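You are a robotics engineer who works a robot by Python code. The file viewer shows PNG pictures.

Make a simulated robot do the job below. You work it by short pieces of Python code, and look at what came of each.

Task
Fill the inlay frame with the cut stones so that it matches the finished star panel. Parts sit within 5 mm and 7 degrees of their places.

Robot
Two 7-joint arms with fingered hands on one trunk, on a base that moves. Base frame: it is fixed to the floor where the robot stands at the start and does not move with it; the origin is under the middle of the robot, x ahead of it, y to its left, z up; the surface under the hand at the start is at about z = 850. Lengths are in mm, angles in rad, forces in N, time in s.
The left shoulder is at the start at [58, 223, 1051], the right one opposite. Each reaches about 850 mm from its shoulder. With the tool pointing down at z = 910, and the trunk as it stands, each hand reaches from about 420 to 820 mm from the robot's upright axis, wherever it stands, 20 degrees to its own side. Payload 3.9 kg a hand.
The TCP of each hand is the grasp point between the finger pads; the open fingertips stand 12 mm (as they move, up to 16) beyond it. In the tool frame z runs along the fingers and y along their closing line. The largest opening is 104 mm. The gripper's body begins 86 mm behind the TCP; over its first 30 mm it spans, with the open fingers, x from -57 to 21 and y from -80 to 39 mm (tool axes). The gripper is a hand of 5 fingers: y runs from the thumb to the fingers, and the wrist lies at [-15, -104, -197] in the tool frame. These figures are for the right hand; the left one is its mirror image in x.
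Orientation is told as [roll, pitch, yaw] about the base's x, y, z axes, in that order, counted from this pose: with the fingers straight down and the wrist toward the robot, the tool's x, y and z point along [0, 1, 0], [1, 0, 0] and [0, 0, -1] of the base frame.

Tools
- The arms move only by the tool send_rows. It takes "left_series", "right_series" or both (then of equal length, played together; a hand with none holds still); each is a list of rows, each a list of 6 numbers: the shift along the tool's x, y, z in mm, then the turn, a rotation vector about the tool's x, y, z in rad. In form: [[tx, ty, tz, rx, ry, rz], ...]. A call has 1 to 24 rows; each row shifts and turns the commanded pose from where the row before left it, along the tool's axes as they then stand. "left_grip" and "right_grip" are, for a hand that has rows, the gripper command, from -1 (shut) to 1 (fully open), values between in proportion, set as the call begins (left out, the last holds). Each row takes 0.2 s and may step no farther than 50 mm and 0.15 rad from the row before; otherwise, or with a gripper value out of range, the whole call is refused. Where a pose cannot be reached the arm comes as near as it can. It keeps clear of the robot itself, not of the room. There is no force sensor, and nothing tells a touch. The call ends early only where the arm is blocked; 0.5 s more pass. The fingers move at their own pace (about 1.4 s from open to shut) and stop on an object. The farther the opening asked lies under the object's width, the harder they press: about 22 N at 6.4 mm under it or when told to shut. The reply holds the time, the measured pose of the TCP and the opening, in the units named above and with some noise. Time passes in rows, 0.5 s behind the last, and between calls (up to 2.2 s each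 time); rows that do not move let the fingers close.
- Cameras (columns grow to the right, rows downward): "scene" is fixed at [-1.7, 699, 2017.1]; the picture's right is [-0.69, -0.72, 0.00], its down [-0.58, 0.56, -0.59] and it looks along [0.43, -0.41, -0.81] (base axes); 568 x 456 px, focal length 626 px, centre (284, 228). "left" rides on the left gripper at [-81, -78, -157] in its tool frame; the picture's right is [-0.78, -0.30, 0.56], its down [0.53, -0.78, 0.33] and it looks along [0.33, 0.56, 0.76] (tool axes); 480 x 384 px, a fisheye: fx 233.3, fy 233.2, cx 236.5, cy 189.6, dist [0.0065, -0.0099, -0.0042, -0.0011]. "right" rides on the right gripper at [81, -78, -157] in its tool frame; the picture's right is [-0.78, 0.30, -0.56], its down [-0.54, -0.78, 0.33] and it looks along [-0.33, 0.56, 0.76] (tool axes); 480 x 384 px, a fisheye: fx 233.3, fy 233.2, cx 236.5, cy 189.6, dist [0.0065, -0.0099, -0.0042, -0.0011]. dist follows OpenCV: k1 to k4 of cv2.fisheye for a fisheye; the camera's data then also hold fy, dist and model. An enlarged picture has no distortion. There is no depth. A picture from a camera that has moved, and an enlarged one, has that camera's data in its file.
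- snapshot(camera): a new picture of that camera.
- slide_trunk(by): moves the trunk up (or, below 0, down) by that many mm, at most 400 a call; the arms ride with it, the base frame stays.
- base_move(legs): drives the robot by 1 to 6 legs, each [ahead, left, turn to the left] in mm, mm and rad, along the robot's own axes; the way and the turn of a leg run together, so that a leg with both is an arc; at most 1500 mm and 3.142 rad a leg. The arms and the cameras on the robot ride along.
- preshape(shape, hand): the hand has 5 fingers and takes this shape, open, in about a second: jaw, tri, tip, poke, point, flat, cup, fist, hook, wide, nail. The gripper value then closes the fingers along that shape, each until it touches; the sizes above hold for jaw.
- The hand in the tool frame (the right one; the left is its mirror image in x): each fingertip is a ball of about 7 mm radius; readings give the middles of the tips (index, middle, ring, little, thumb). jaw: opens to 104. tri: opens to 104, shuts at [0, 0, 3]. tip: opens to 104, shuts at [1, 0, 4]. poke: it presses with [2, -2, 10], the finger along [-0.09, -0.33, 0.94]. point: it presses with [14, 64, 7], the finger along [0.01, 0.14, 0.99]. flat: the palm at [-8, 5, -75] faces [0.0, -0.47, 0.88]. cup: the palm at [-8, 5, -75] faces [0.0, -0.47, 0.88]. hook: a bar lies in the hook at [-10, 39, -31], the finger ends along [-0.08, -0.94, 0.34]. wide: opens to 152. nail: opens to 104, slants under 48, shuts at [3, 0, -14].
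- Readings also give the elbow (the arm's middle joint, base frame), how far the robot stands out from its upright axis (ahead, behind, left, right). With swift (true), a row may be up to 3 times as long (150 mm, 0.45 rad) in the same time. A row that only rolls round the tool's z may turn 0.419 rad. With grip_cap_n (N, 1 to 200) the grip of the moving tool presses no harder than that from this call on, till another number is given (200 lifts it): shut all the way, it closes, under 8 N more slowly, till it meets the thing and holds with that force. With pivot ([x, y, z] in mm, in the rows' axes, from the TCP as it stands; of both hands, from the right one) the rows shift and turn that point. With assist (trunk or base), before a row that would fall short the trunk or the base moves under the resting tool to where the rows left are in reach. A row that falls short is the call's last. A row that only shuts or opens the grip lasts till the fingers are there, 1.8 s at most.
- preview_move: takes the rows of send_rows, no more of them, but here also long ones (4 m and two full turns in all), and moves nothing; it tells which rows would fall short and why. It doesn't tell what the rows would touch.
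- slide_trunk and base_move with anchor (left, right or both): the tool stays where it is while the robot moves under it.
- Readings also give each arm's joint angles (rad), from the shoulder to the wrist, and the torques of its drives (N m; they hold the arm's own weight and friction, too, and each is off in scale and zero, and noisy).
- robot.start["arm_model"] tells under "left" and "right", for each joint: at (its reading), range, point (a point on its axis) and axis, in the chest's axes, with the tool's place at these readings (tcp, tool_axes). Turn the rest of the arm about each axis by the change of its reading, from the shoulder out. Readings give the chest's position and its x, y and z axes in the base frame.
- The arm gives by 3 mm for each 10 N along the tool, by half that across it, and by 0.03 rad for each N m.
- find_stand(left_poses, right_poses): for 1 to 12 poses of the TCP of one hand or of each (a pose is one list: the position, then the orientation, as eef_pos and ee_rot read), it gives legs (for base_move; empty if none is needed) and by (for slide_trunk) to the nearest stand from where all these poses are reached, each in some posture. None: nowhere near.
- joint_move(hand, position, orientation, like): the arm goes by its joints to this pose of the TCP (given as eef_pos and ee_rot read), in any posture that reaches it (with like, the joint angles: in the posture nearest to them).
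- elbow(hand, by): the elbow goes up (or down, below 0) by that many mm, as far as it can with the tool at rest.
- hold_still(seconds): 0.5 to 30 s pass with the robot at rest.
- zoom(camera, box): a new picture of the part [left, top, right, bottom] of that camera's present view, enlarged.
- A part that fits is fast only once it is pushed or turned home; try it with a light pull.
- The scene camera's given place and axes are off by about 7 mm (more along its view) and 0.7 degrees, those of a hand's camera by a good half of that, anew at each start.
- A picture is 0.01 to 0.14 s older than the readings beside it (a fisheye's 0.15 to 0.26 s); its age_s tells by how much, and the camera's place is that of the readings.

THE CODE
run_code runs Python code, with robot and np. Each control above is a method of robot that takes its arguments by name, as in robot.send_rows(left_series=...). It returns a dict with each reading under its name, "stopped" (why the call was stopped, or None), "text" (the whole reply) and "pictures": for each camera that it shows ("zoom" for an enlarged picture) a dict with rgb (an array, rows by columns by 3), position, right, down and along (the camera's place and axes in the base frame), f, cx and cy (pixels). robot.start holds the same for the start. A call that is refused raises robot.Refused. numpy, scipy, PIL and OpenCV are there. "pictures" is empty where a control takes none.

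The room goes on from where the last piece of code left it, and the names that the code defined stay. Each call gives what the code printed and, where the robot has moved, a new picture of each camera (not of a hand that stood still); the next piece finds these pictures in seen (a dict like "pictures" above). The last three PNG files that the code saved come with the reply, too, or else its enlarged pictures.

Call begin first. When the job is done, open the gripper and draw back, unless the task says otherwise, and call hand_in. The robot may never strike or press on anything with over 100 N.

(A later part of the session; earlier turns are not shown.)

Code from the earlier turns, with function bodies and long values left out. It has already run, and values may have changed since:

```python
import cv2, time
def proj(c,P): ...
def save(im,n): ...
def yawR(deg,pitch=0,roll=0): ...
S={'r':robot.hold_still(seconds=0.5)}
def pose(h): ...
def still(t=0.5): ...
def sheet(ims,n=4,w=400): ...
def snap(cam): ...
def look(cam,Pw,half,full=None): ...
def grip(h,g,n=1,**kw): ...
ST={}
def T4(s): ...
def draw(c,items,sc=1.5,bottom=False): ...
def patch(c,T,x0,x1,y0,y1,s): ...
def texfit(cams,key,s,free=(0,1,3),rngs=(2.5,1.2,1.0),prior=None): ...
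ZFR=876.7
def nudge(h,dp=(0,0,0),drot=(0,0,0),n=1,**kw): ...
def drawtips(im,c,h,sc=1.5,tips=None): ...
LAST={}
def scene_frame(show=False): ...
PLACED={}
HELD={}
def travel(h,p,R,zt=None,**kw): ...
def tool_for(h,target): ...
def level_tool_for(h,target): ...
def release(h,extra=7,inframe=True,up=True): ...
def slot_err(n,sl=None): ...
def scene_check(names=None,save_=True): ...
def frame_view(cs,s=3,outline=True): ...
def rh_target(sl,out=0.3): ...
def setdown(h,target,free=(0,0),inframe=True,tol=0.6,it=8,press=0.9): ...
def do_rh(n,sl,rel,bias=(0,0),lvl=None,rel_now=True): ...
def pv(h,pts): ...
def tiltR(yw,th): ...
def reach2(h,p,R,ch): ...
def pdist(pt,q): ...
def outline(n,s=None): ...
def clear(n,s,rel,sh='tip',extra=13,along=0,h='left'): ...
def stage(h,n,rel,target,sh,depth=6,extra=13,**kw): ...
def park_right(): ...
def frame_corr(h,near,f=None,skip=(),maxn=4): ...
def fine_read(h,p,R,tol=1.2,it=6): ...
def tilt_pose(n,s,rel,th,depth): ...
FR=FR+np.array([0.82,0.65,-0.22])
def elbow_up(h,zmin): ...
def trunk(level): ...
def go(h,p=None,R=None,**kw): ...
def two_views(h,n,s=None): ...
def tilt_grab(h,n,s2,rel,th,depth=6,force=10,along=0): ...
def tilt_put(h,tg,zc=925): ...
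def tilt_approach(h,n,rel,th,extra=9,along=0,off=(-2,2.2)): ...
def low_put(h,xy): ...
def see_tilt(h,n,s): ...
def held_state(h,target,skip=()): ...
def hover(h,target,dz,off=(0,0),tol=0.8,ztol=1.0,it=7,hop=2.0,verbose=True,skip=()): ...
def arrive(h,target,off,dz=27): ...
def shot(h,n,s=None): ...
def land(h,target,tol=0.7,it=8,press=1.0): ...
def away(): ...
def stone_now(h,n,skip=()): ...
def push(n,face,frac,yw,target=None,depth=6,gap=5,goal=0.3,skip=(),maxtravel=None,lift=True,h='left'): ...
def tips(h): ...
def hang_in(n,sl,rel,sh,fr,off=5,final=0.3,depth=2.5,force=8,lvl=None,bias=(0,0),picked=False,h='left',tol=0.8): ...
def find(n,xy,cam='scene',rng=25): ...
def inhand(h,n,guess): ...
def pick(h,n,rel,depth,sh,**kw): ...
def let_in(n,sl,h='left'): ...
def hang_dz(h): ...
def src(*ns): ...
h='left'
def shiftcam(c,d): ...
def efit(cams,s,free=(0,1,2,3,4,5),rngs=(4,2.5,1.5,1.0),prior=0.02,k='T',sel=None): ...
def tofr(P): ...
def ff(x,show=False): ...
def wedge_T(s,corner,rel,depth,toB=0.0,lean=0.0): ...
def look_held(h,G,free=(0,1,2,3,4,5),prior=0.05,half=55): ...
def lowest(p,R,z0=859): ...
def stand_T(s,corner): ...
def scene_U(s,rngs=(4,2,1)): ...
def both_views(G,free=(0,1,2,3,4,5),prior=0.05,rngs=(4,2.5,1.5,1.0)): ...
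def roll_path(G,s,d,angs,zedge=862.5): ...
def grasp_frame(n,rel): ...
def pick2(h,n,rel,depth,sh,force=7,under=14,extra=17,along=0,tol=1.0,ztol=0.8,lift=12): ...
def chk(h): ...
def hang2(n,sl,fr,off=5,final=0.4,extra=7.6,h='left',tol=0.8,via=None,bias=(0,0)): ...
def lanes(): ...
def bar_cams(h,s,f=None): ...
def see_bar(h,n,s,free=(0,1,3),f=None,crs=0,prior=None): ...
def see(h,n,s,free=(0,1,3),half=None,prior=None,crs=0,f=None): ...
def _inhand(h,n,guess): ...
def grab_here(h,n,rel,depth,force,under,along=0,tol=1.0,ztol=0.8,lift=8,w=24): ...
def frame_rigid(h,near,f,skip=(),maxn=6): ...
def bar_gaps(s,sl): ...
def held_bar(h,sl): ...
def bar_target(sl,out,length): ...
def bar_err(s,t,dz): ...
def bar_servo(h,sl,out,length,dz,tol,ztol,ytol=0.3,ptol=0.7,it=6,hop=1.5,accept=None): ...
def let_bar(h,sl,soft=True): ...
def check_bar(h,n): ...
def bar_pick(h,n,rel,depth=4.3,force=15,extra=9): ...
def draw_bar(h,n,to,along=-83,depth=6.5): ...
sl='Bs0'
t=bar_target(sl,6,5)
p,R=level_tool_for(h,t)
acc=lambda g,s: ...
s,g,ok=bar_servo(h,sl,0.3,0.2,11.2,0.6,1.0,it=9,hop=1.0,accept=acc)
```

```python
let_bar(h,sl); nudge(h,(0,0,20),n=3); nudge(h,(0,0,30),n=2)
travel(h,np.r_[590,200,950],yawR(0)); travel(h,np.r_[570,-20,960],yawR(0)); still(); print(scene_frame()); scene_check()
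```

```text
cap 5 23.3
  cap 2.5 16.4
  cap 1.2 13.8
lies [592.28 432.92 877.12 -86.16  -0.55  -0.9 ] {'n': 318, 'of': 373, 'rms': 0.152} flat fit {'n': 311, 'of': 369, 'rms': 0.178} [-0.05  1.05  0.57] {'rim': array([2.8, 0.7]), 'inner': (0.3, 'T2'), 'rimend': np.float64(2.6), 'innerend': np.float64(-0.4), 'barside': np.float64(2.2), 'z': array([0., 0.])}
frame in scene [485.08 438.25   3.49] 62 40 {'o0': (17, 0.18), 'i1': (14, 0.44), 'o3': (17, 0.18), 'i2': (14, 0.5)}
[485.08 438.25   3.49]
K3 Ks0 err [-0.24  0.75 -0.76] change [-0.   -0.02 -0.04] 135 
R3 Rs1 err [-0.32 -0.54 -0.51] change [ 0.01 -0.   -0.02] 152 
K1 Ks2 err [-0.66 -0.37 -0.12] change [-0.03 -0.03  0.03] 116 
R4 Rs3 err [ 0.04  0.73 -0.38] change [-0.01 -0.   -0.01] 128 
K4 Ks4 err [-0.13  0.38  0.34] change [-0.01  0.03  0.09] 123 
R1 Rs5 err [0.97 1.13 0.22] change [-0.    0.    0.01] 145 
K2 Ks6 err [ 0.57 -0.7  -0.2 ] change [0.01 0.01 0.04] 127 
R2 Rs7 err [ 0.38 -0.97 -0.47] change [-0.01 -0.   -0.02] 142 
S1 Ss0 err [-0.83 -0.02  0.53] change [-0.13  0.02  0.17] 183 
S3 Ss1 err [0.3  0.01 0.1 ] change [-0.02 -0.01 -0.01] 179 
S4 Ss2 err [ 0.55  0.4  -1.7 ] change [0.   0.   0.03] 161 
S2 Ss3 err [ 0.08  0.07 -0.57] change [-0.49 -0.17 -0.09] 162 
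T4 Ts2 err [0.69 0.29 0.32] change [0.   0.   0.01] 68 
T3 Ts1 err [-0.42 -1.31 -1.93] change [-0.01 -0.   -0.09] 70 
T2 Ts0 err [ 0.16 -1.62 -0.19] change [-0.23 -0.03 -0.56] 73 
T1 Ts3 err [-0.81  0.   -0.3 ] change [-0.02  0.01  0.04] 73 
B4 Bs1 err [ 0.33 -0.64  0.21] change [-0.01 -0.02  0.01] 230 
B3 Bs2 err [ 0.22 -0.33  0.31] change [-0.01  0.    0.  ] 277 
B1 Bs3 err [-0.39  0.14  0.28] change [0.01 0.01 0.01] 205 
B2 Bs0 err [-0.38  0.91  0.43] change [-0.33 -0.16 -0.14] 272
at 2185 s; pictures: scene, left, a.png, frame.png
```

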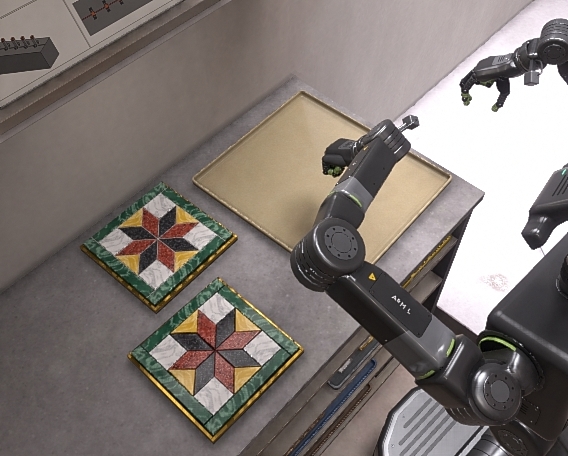

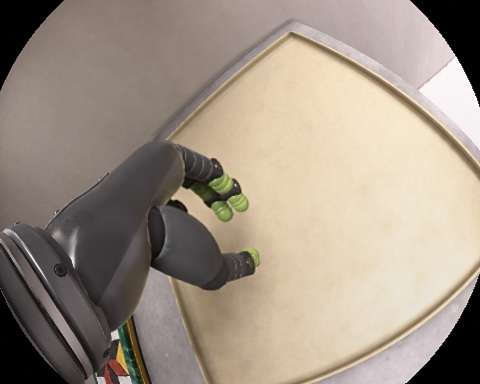

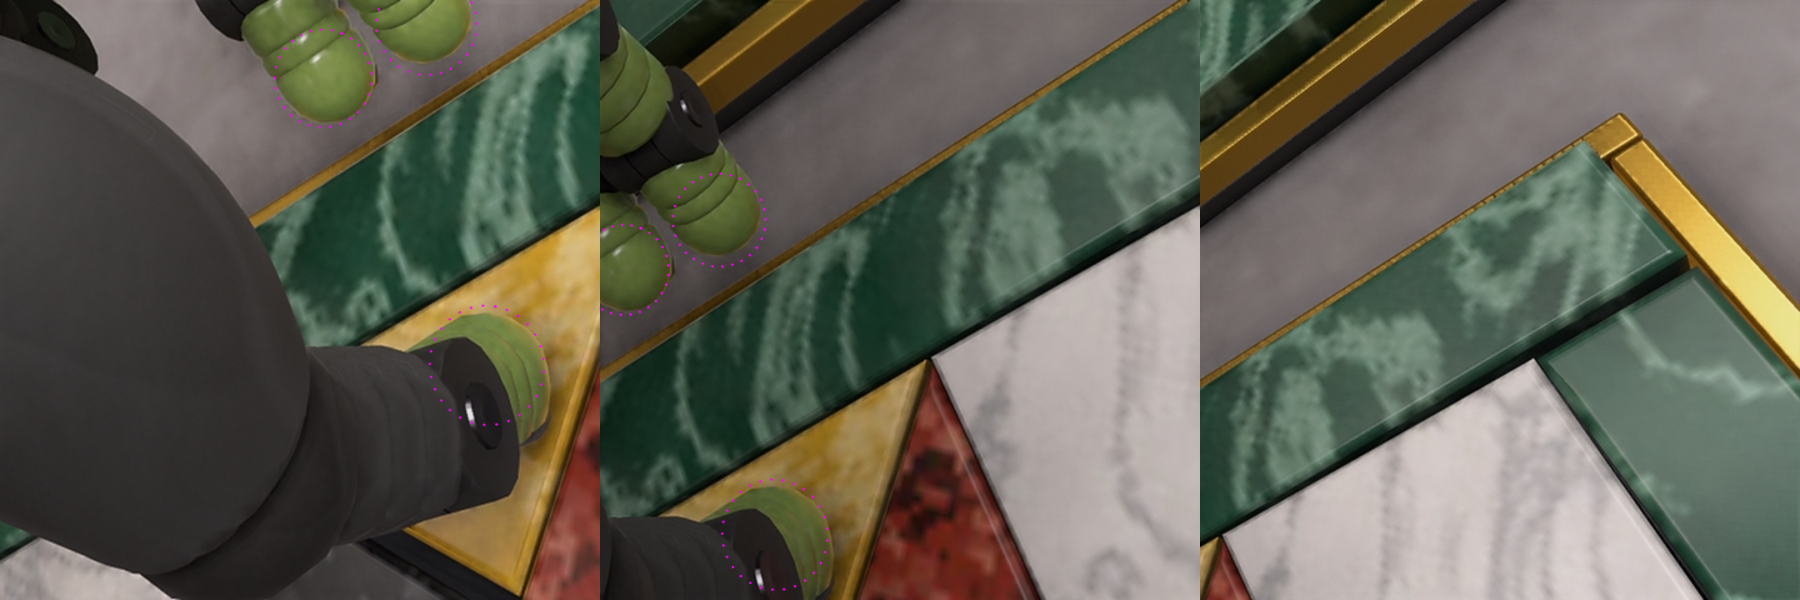

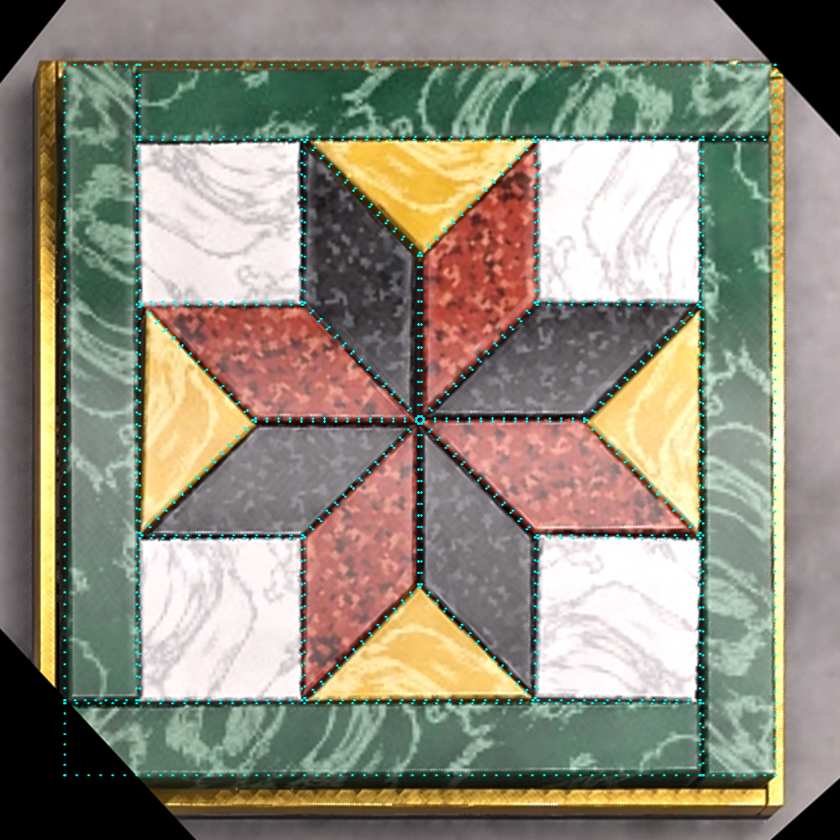

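```python
sc=snap('scene'); SZ={n:look('scene',ST[n][:3],60 if n[0]!='B' else 110,sc) for n in PLACED}
zf=look('scene',np.r_[FR[:2],870],190,sc); zp=look('scene',np.r_[782,357,870],190,sc)
def rect(c,x,y,yw): 
    im,ok=patch(c,T4([x,y,ZFR,yw]),-145,145,-145,145,2.5); return np.ascontiguousarray(im[::-1,::-1])
cand=[k for k in globals() if k.upper()==k and isinstance(globals()[k],np.ndarray) and globals()[k].ndim==1 and len(globals()[k])in(3,4) and abs(globals()[k][0]-782)<5]; print([(k,globals()[k]) for k in cand])
yw=globals()[cand[0]][-1] if cand else FR[2]
save(np.hstack([rect(zp,782,357,yw),rect(zf,FR[0],FR[1],FR[2])]),'b.png')
s0=robot.start['pictures']['scene']['rgb']; save(np.hstack([s0,sc['rgb']]),'c.png')
travel(h,np.r_[590,220,1000],yawR(-5)); go(h,np.r_[600,490,1000],yawR(-15),step=30); still(1); print(S['r']['left_elbow'])
f=snap(h); out=[]
for n in PLACED:
    uv=proj(f,ST[n][:3])
    if uv[1]>378 or (uv[0]<215 and 150<uv[1]<300): print(n,'hidden'); continue
    cs=bar_cams(h,ST[n],f) if n[0]=='B' else [look(h,ST[n][:3],55,f)]
    s,i=texfit(cs+[SZ[n]],n,np.r_[ST[n],0,0],(0,1,2,3,4,5),prior=np.array([.01,.01,.01,.01,.02,.02]))
    s1,i1=texfit(cs,n,ST[n],(0,1))
    print(n,'z %.1f tilt'%s[2],s[4:],i['n'],'parallax',(s1-ST[n])[:2],i1['n'])
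z=look(h,np.r_[FR[:2],870],190,f); save(cv2.resize(z['rgb'],None,fx=2,fy=2),'a.png')
```

```text
[]
[210.9, 508.6, 1118.9]
K3 z 876.4 tilt [-0.09 -0.16] 243 parallax [ 0.05 -0.2 ] 114
R3 z 876.3 tilt [-0.08  0.12] 286 parallax [ 0.11 -0.25] 146
K1 z 876.6 tilt [-0.44  0.75] 237 parallax [ 0.03 -0.11] 120
R4 z 876.7 tilt [-0.19  0.05] 224 parallax [-0.03 -0.18] 108
K4 z 876.7 tilt [0.37 0.36] 202 parallax [-0.07 -0.25] 93
R1 z 877.2 tilt [-0.04  0.76] 227 parallax [-0.3  -0.24] 108
K2 z 876.9 tilt [-0.7   1.57] 200 parallax [-0.17 -0.3 ] 83
R2 z 876.7 tilt [-0.66  0.33] 255 parallax [-0.1  -0.22] 126
S1 z 876.3 tilt [-0.22  0.18] 376 parallax [ 0.12 -0.16] 190
S3 z 876.7 tilt [-0.09  0.24] 324 parallax [-0.01 -0.09] 151
S4 z 877.1 tilt [-0.08  0.16] 276 parallax [-0.28 -0.26] 129
S2 z 876.9 tilt [-0.64 -0.21] 280 parallax [-0.07 -0.35] 155
T4 z 876.8 tilt [-0.48 -0.73] 130 parallax [-0.18 -0.17] 62
T3 z 876.4 tilt [ 0.77 -0.36] 133 parallax [ 0.12 -0.22] 65
T2 z 876.1 tilt [-0.21  0.42] 145 parallax [ 0.06 -0.29] 66
T1 z 877.5 tilt [ 0.63 -0.1 ] 129 parallax [-0.33 -0.17] 63
B4 z 876.4 tilt [0.68 0.06] 565 parallax [ 0.12 -0.18] 325
B3 z 876.9 tilt [-0.22  0.7 ] 622 parallax [-0.06 -0.04] 305
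B1 z 877.0 tilt [-0.27  0.31] 280 parallax [-0.23 -0.42] 103
B2 z 876.3 tilt [-0.33 -1.02] 743 parallax [ 0.05 -0.35] 459
at 2191 s; pictures: scene, left, b.png, c.png, a.png
```

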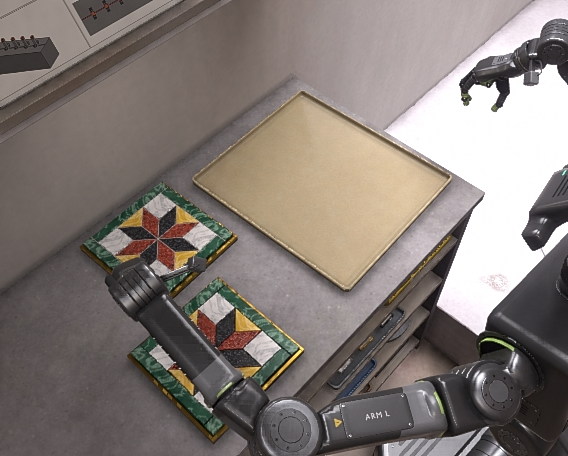

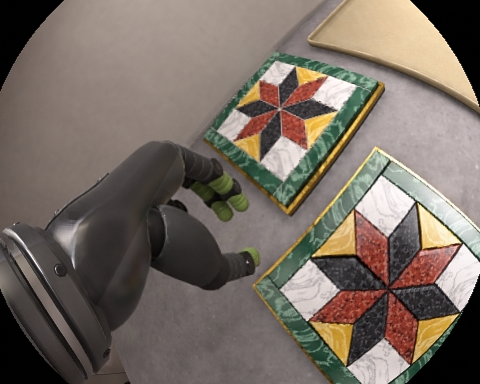

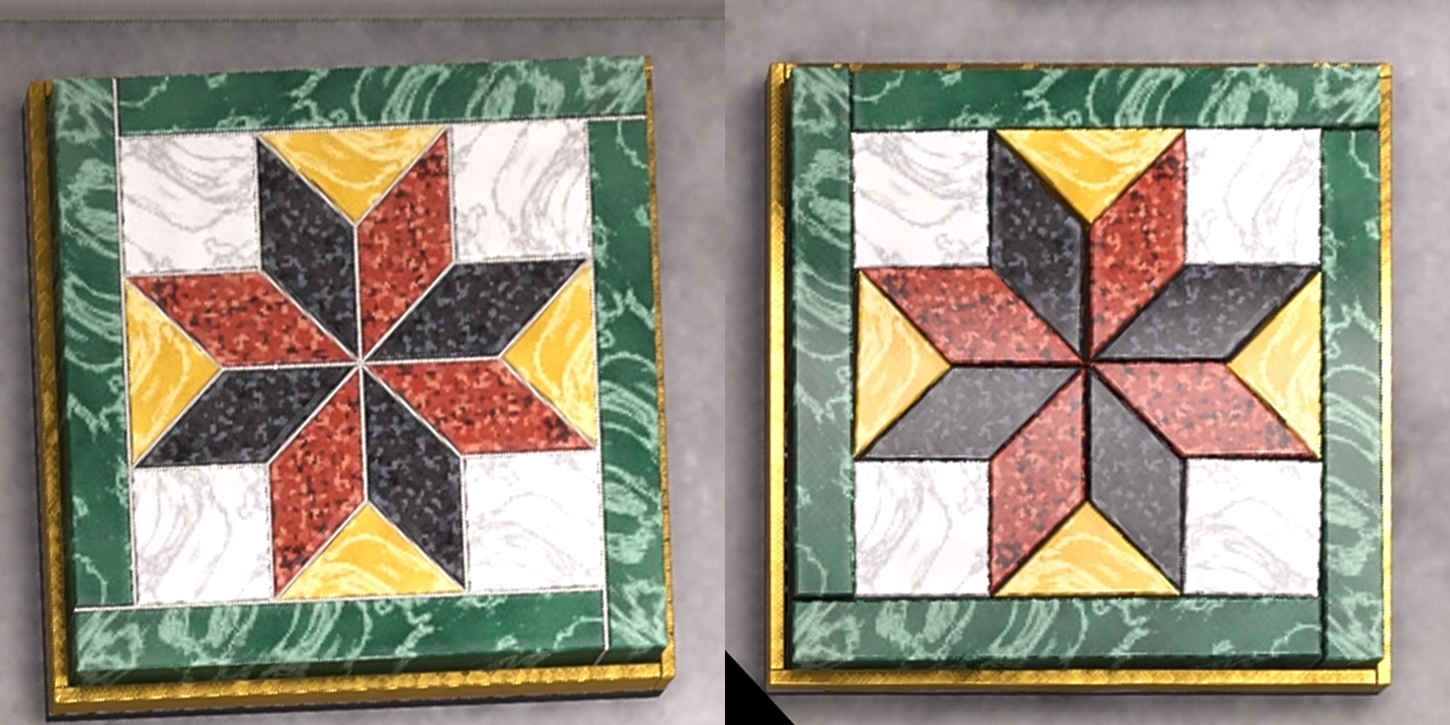

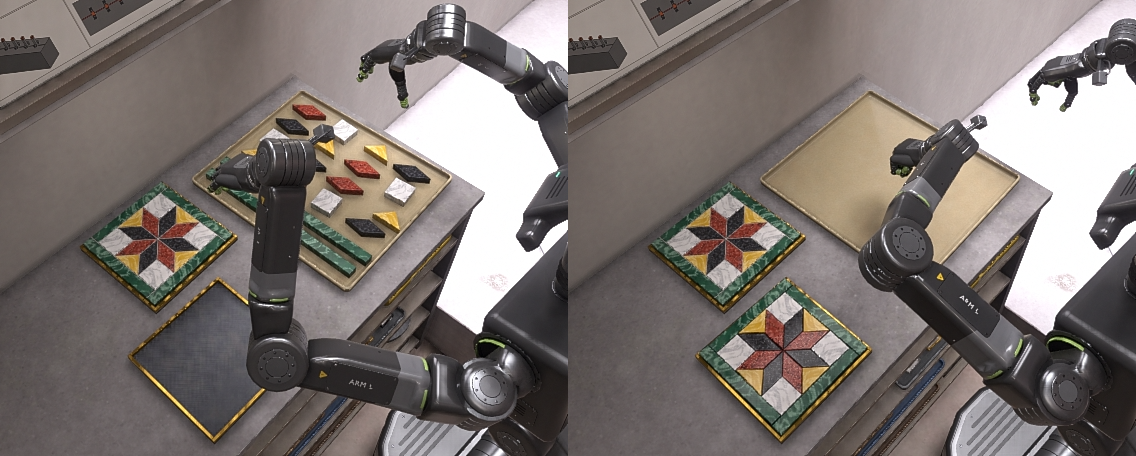

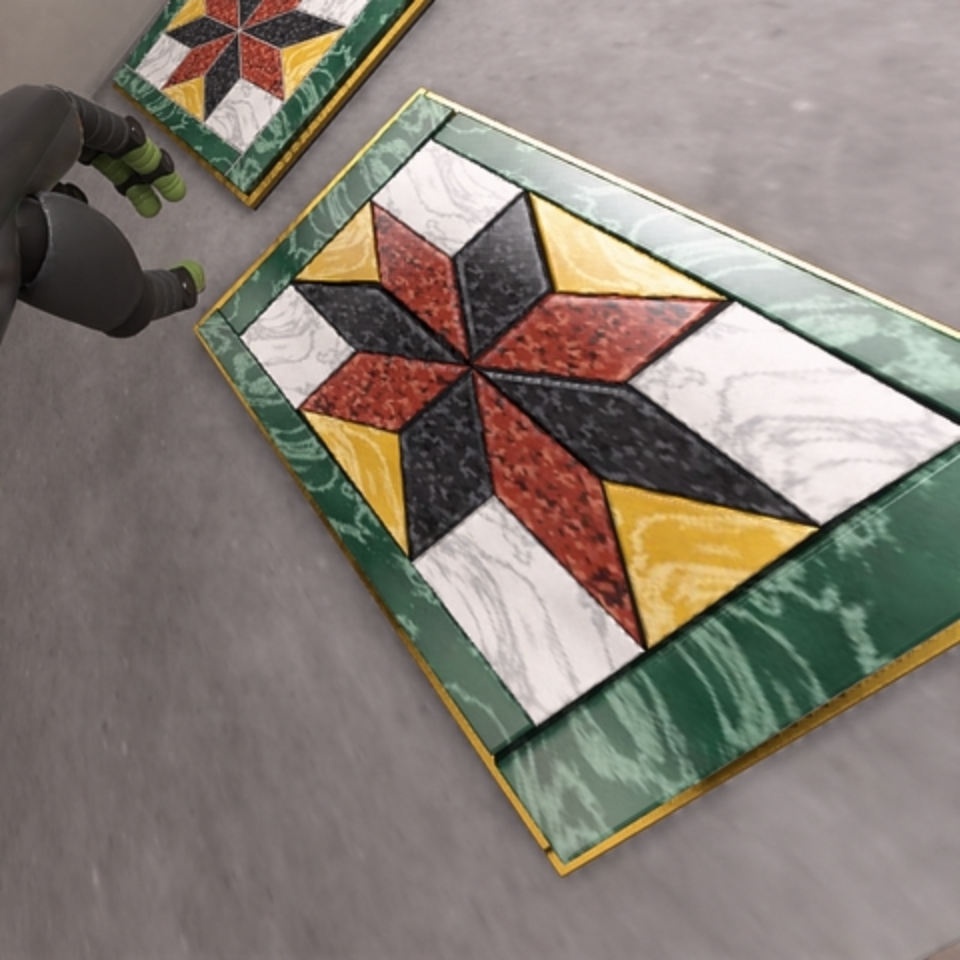

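```python
go(h,np.r_[560,300,1040],yawR(-5),step=30); go(h,np.r_[540,40,1070],yawR(-10),step=30)
grip('left',1,grip_cap_n=200); grip('right',1); still(2)
scene_check(); E=np.array([slot_err(n) for n in PLACED]); print(len(E),'max mm',np.linalg.norm(E[:,:2],axis=1).max(),'max deg',np.abs(E[:,2]).max())
print(S['r']['left_opening'],S['r']['right_opening'],pose('left')[0],pose('right')[0],S['r']['left_elbow'],S['r']['right_elbow'])
```

```text
K3 Ks0 err [-0.24  0.76 -0.71] change [0.   0.01 0.05] 142 
R3 Rs1 err [-0.33 -0.53 -0.49] change [-0.01  0.    0.02] 153 
K1 Ks2 err [-0.64 -0.35 -0.17] change [ 0.02  0.02 -0.05] 136 
R4 Rs3 err [ 0.05  0.74 -0.38] change [ 0.  0. -0.] 128 
K4 Ks4 err [-0.11  0.35  0.22] change [ 0.02 -0.03 -0.12] 129 
R1 Rs5 err [0.97 1.13 0.2 ] change [ 0.    0.   -0.02] 144 
K2 Ks6 err [ 0.55 -0.71 -0.22] change [-0.01 -0.01 -0.02] 128 
R2 Rs7 err [ 0.39 -0.96 -0.45] change [0.   0.   0.02] 148 
S1 Ss0 err [-0.83 -0.04  0.56] change [-0.   -0.01  0.02] 188 
S3 Ss1 err [0.31 0.02 0.1 ] change [ 0.01  0.01 -0.01] 177 
S4 Ss2 err [ 0.54  0.4  -1.72] change [-0.01 -0.01 -0.02] 157 
S2 Ss3 err [ 0.1   0.07 -0.57] change [0.01 0.   0.  ] 161 
T4 Ts2 err [0.68 0.27 0.29] change [-0.01 -0.02 -0.03] 72 
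T3 Ts1 err [-0.4  -1.31 -1.85] change [ 0.01 -0.    0.09] 79 
T2 Ts0 err [ 0.15 -1.64 -0.11] change [-0.01 -0.03  0.08] 71 
T1 Ts3 err [-0.8 -0.  -0.3] change [ 0.01 -0.01 -0.  ] 73 
B4 Bs1 err [ 0.35 -0.62  0.2 ] change [ 0.01  0.02 -0.02] 241 
B3 Bs2 err [ 0.22 -0.33  0.31] change [ 0. -0.  0.] 280 
B1 Bs3 err [-0.4   0.13  0.27] change [-0.01 -0.01 -0.01] 213 
B2 Bs0 err [-0.38  0.91  0.42] change [ 0.  0. -0.] 274 
20 max mm 1.648140103237184 max deg 1.8454835986105422
97.3 98.3 [ 540.8   40.9 1071.3] [ 480.7 -379.7 1005.7] [308.0, 347.9, 1232.2] [179.4, -521.3, 1008.5]
at 2248 s; pictures: scene, right, left, frame.png
```

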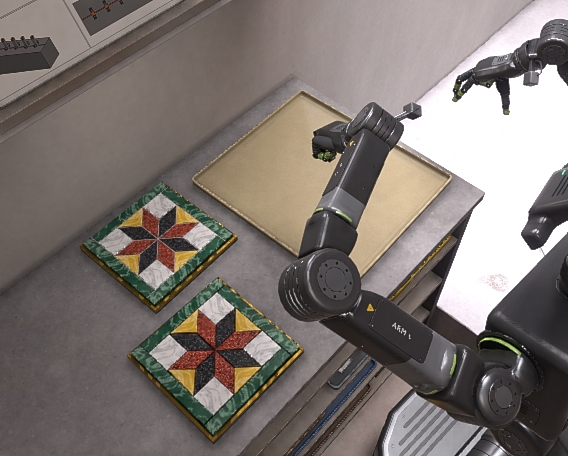

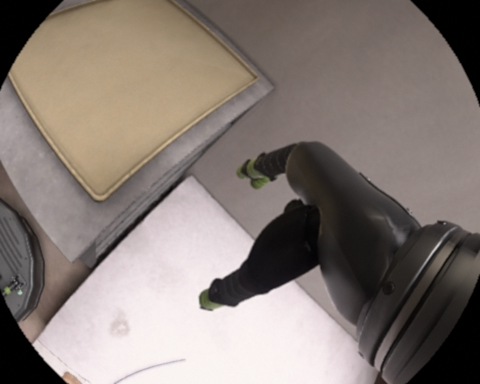

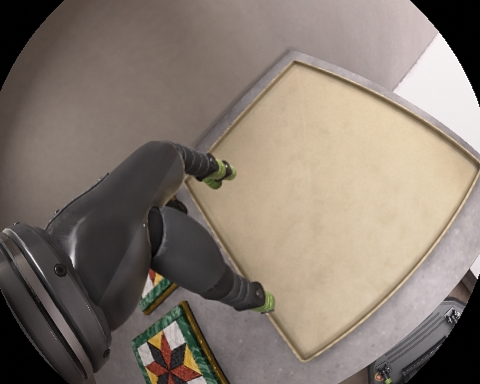

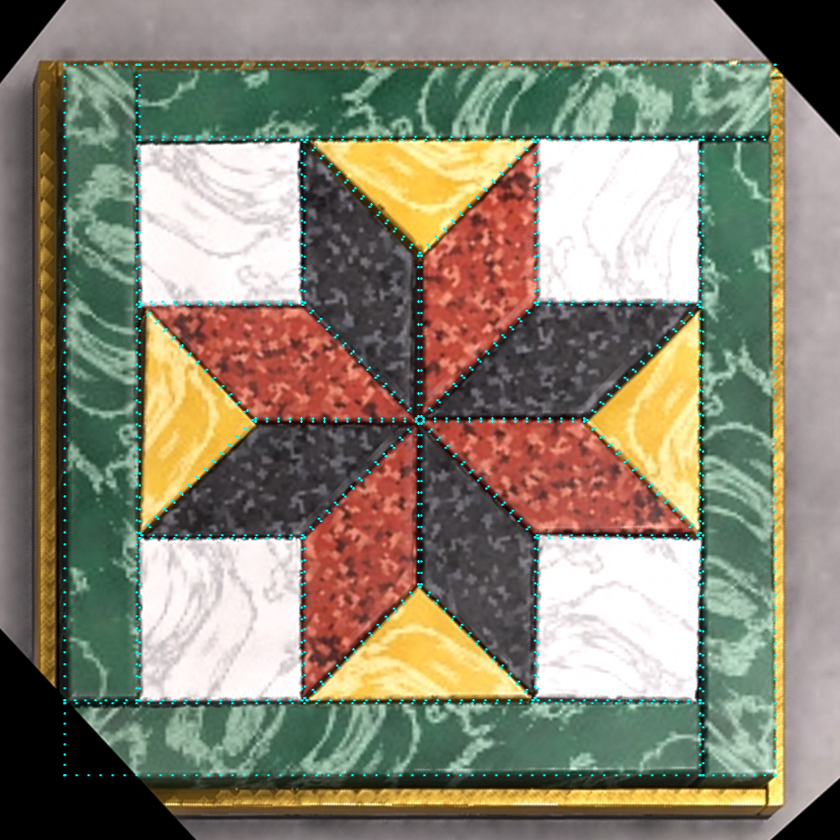

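Request:
hand_in()

```text
Handed in.
```

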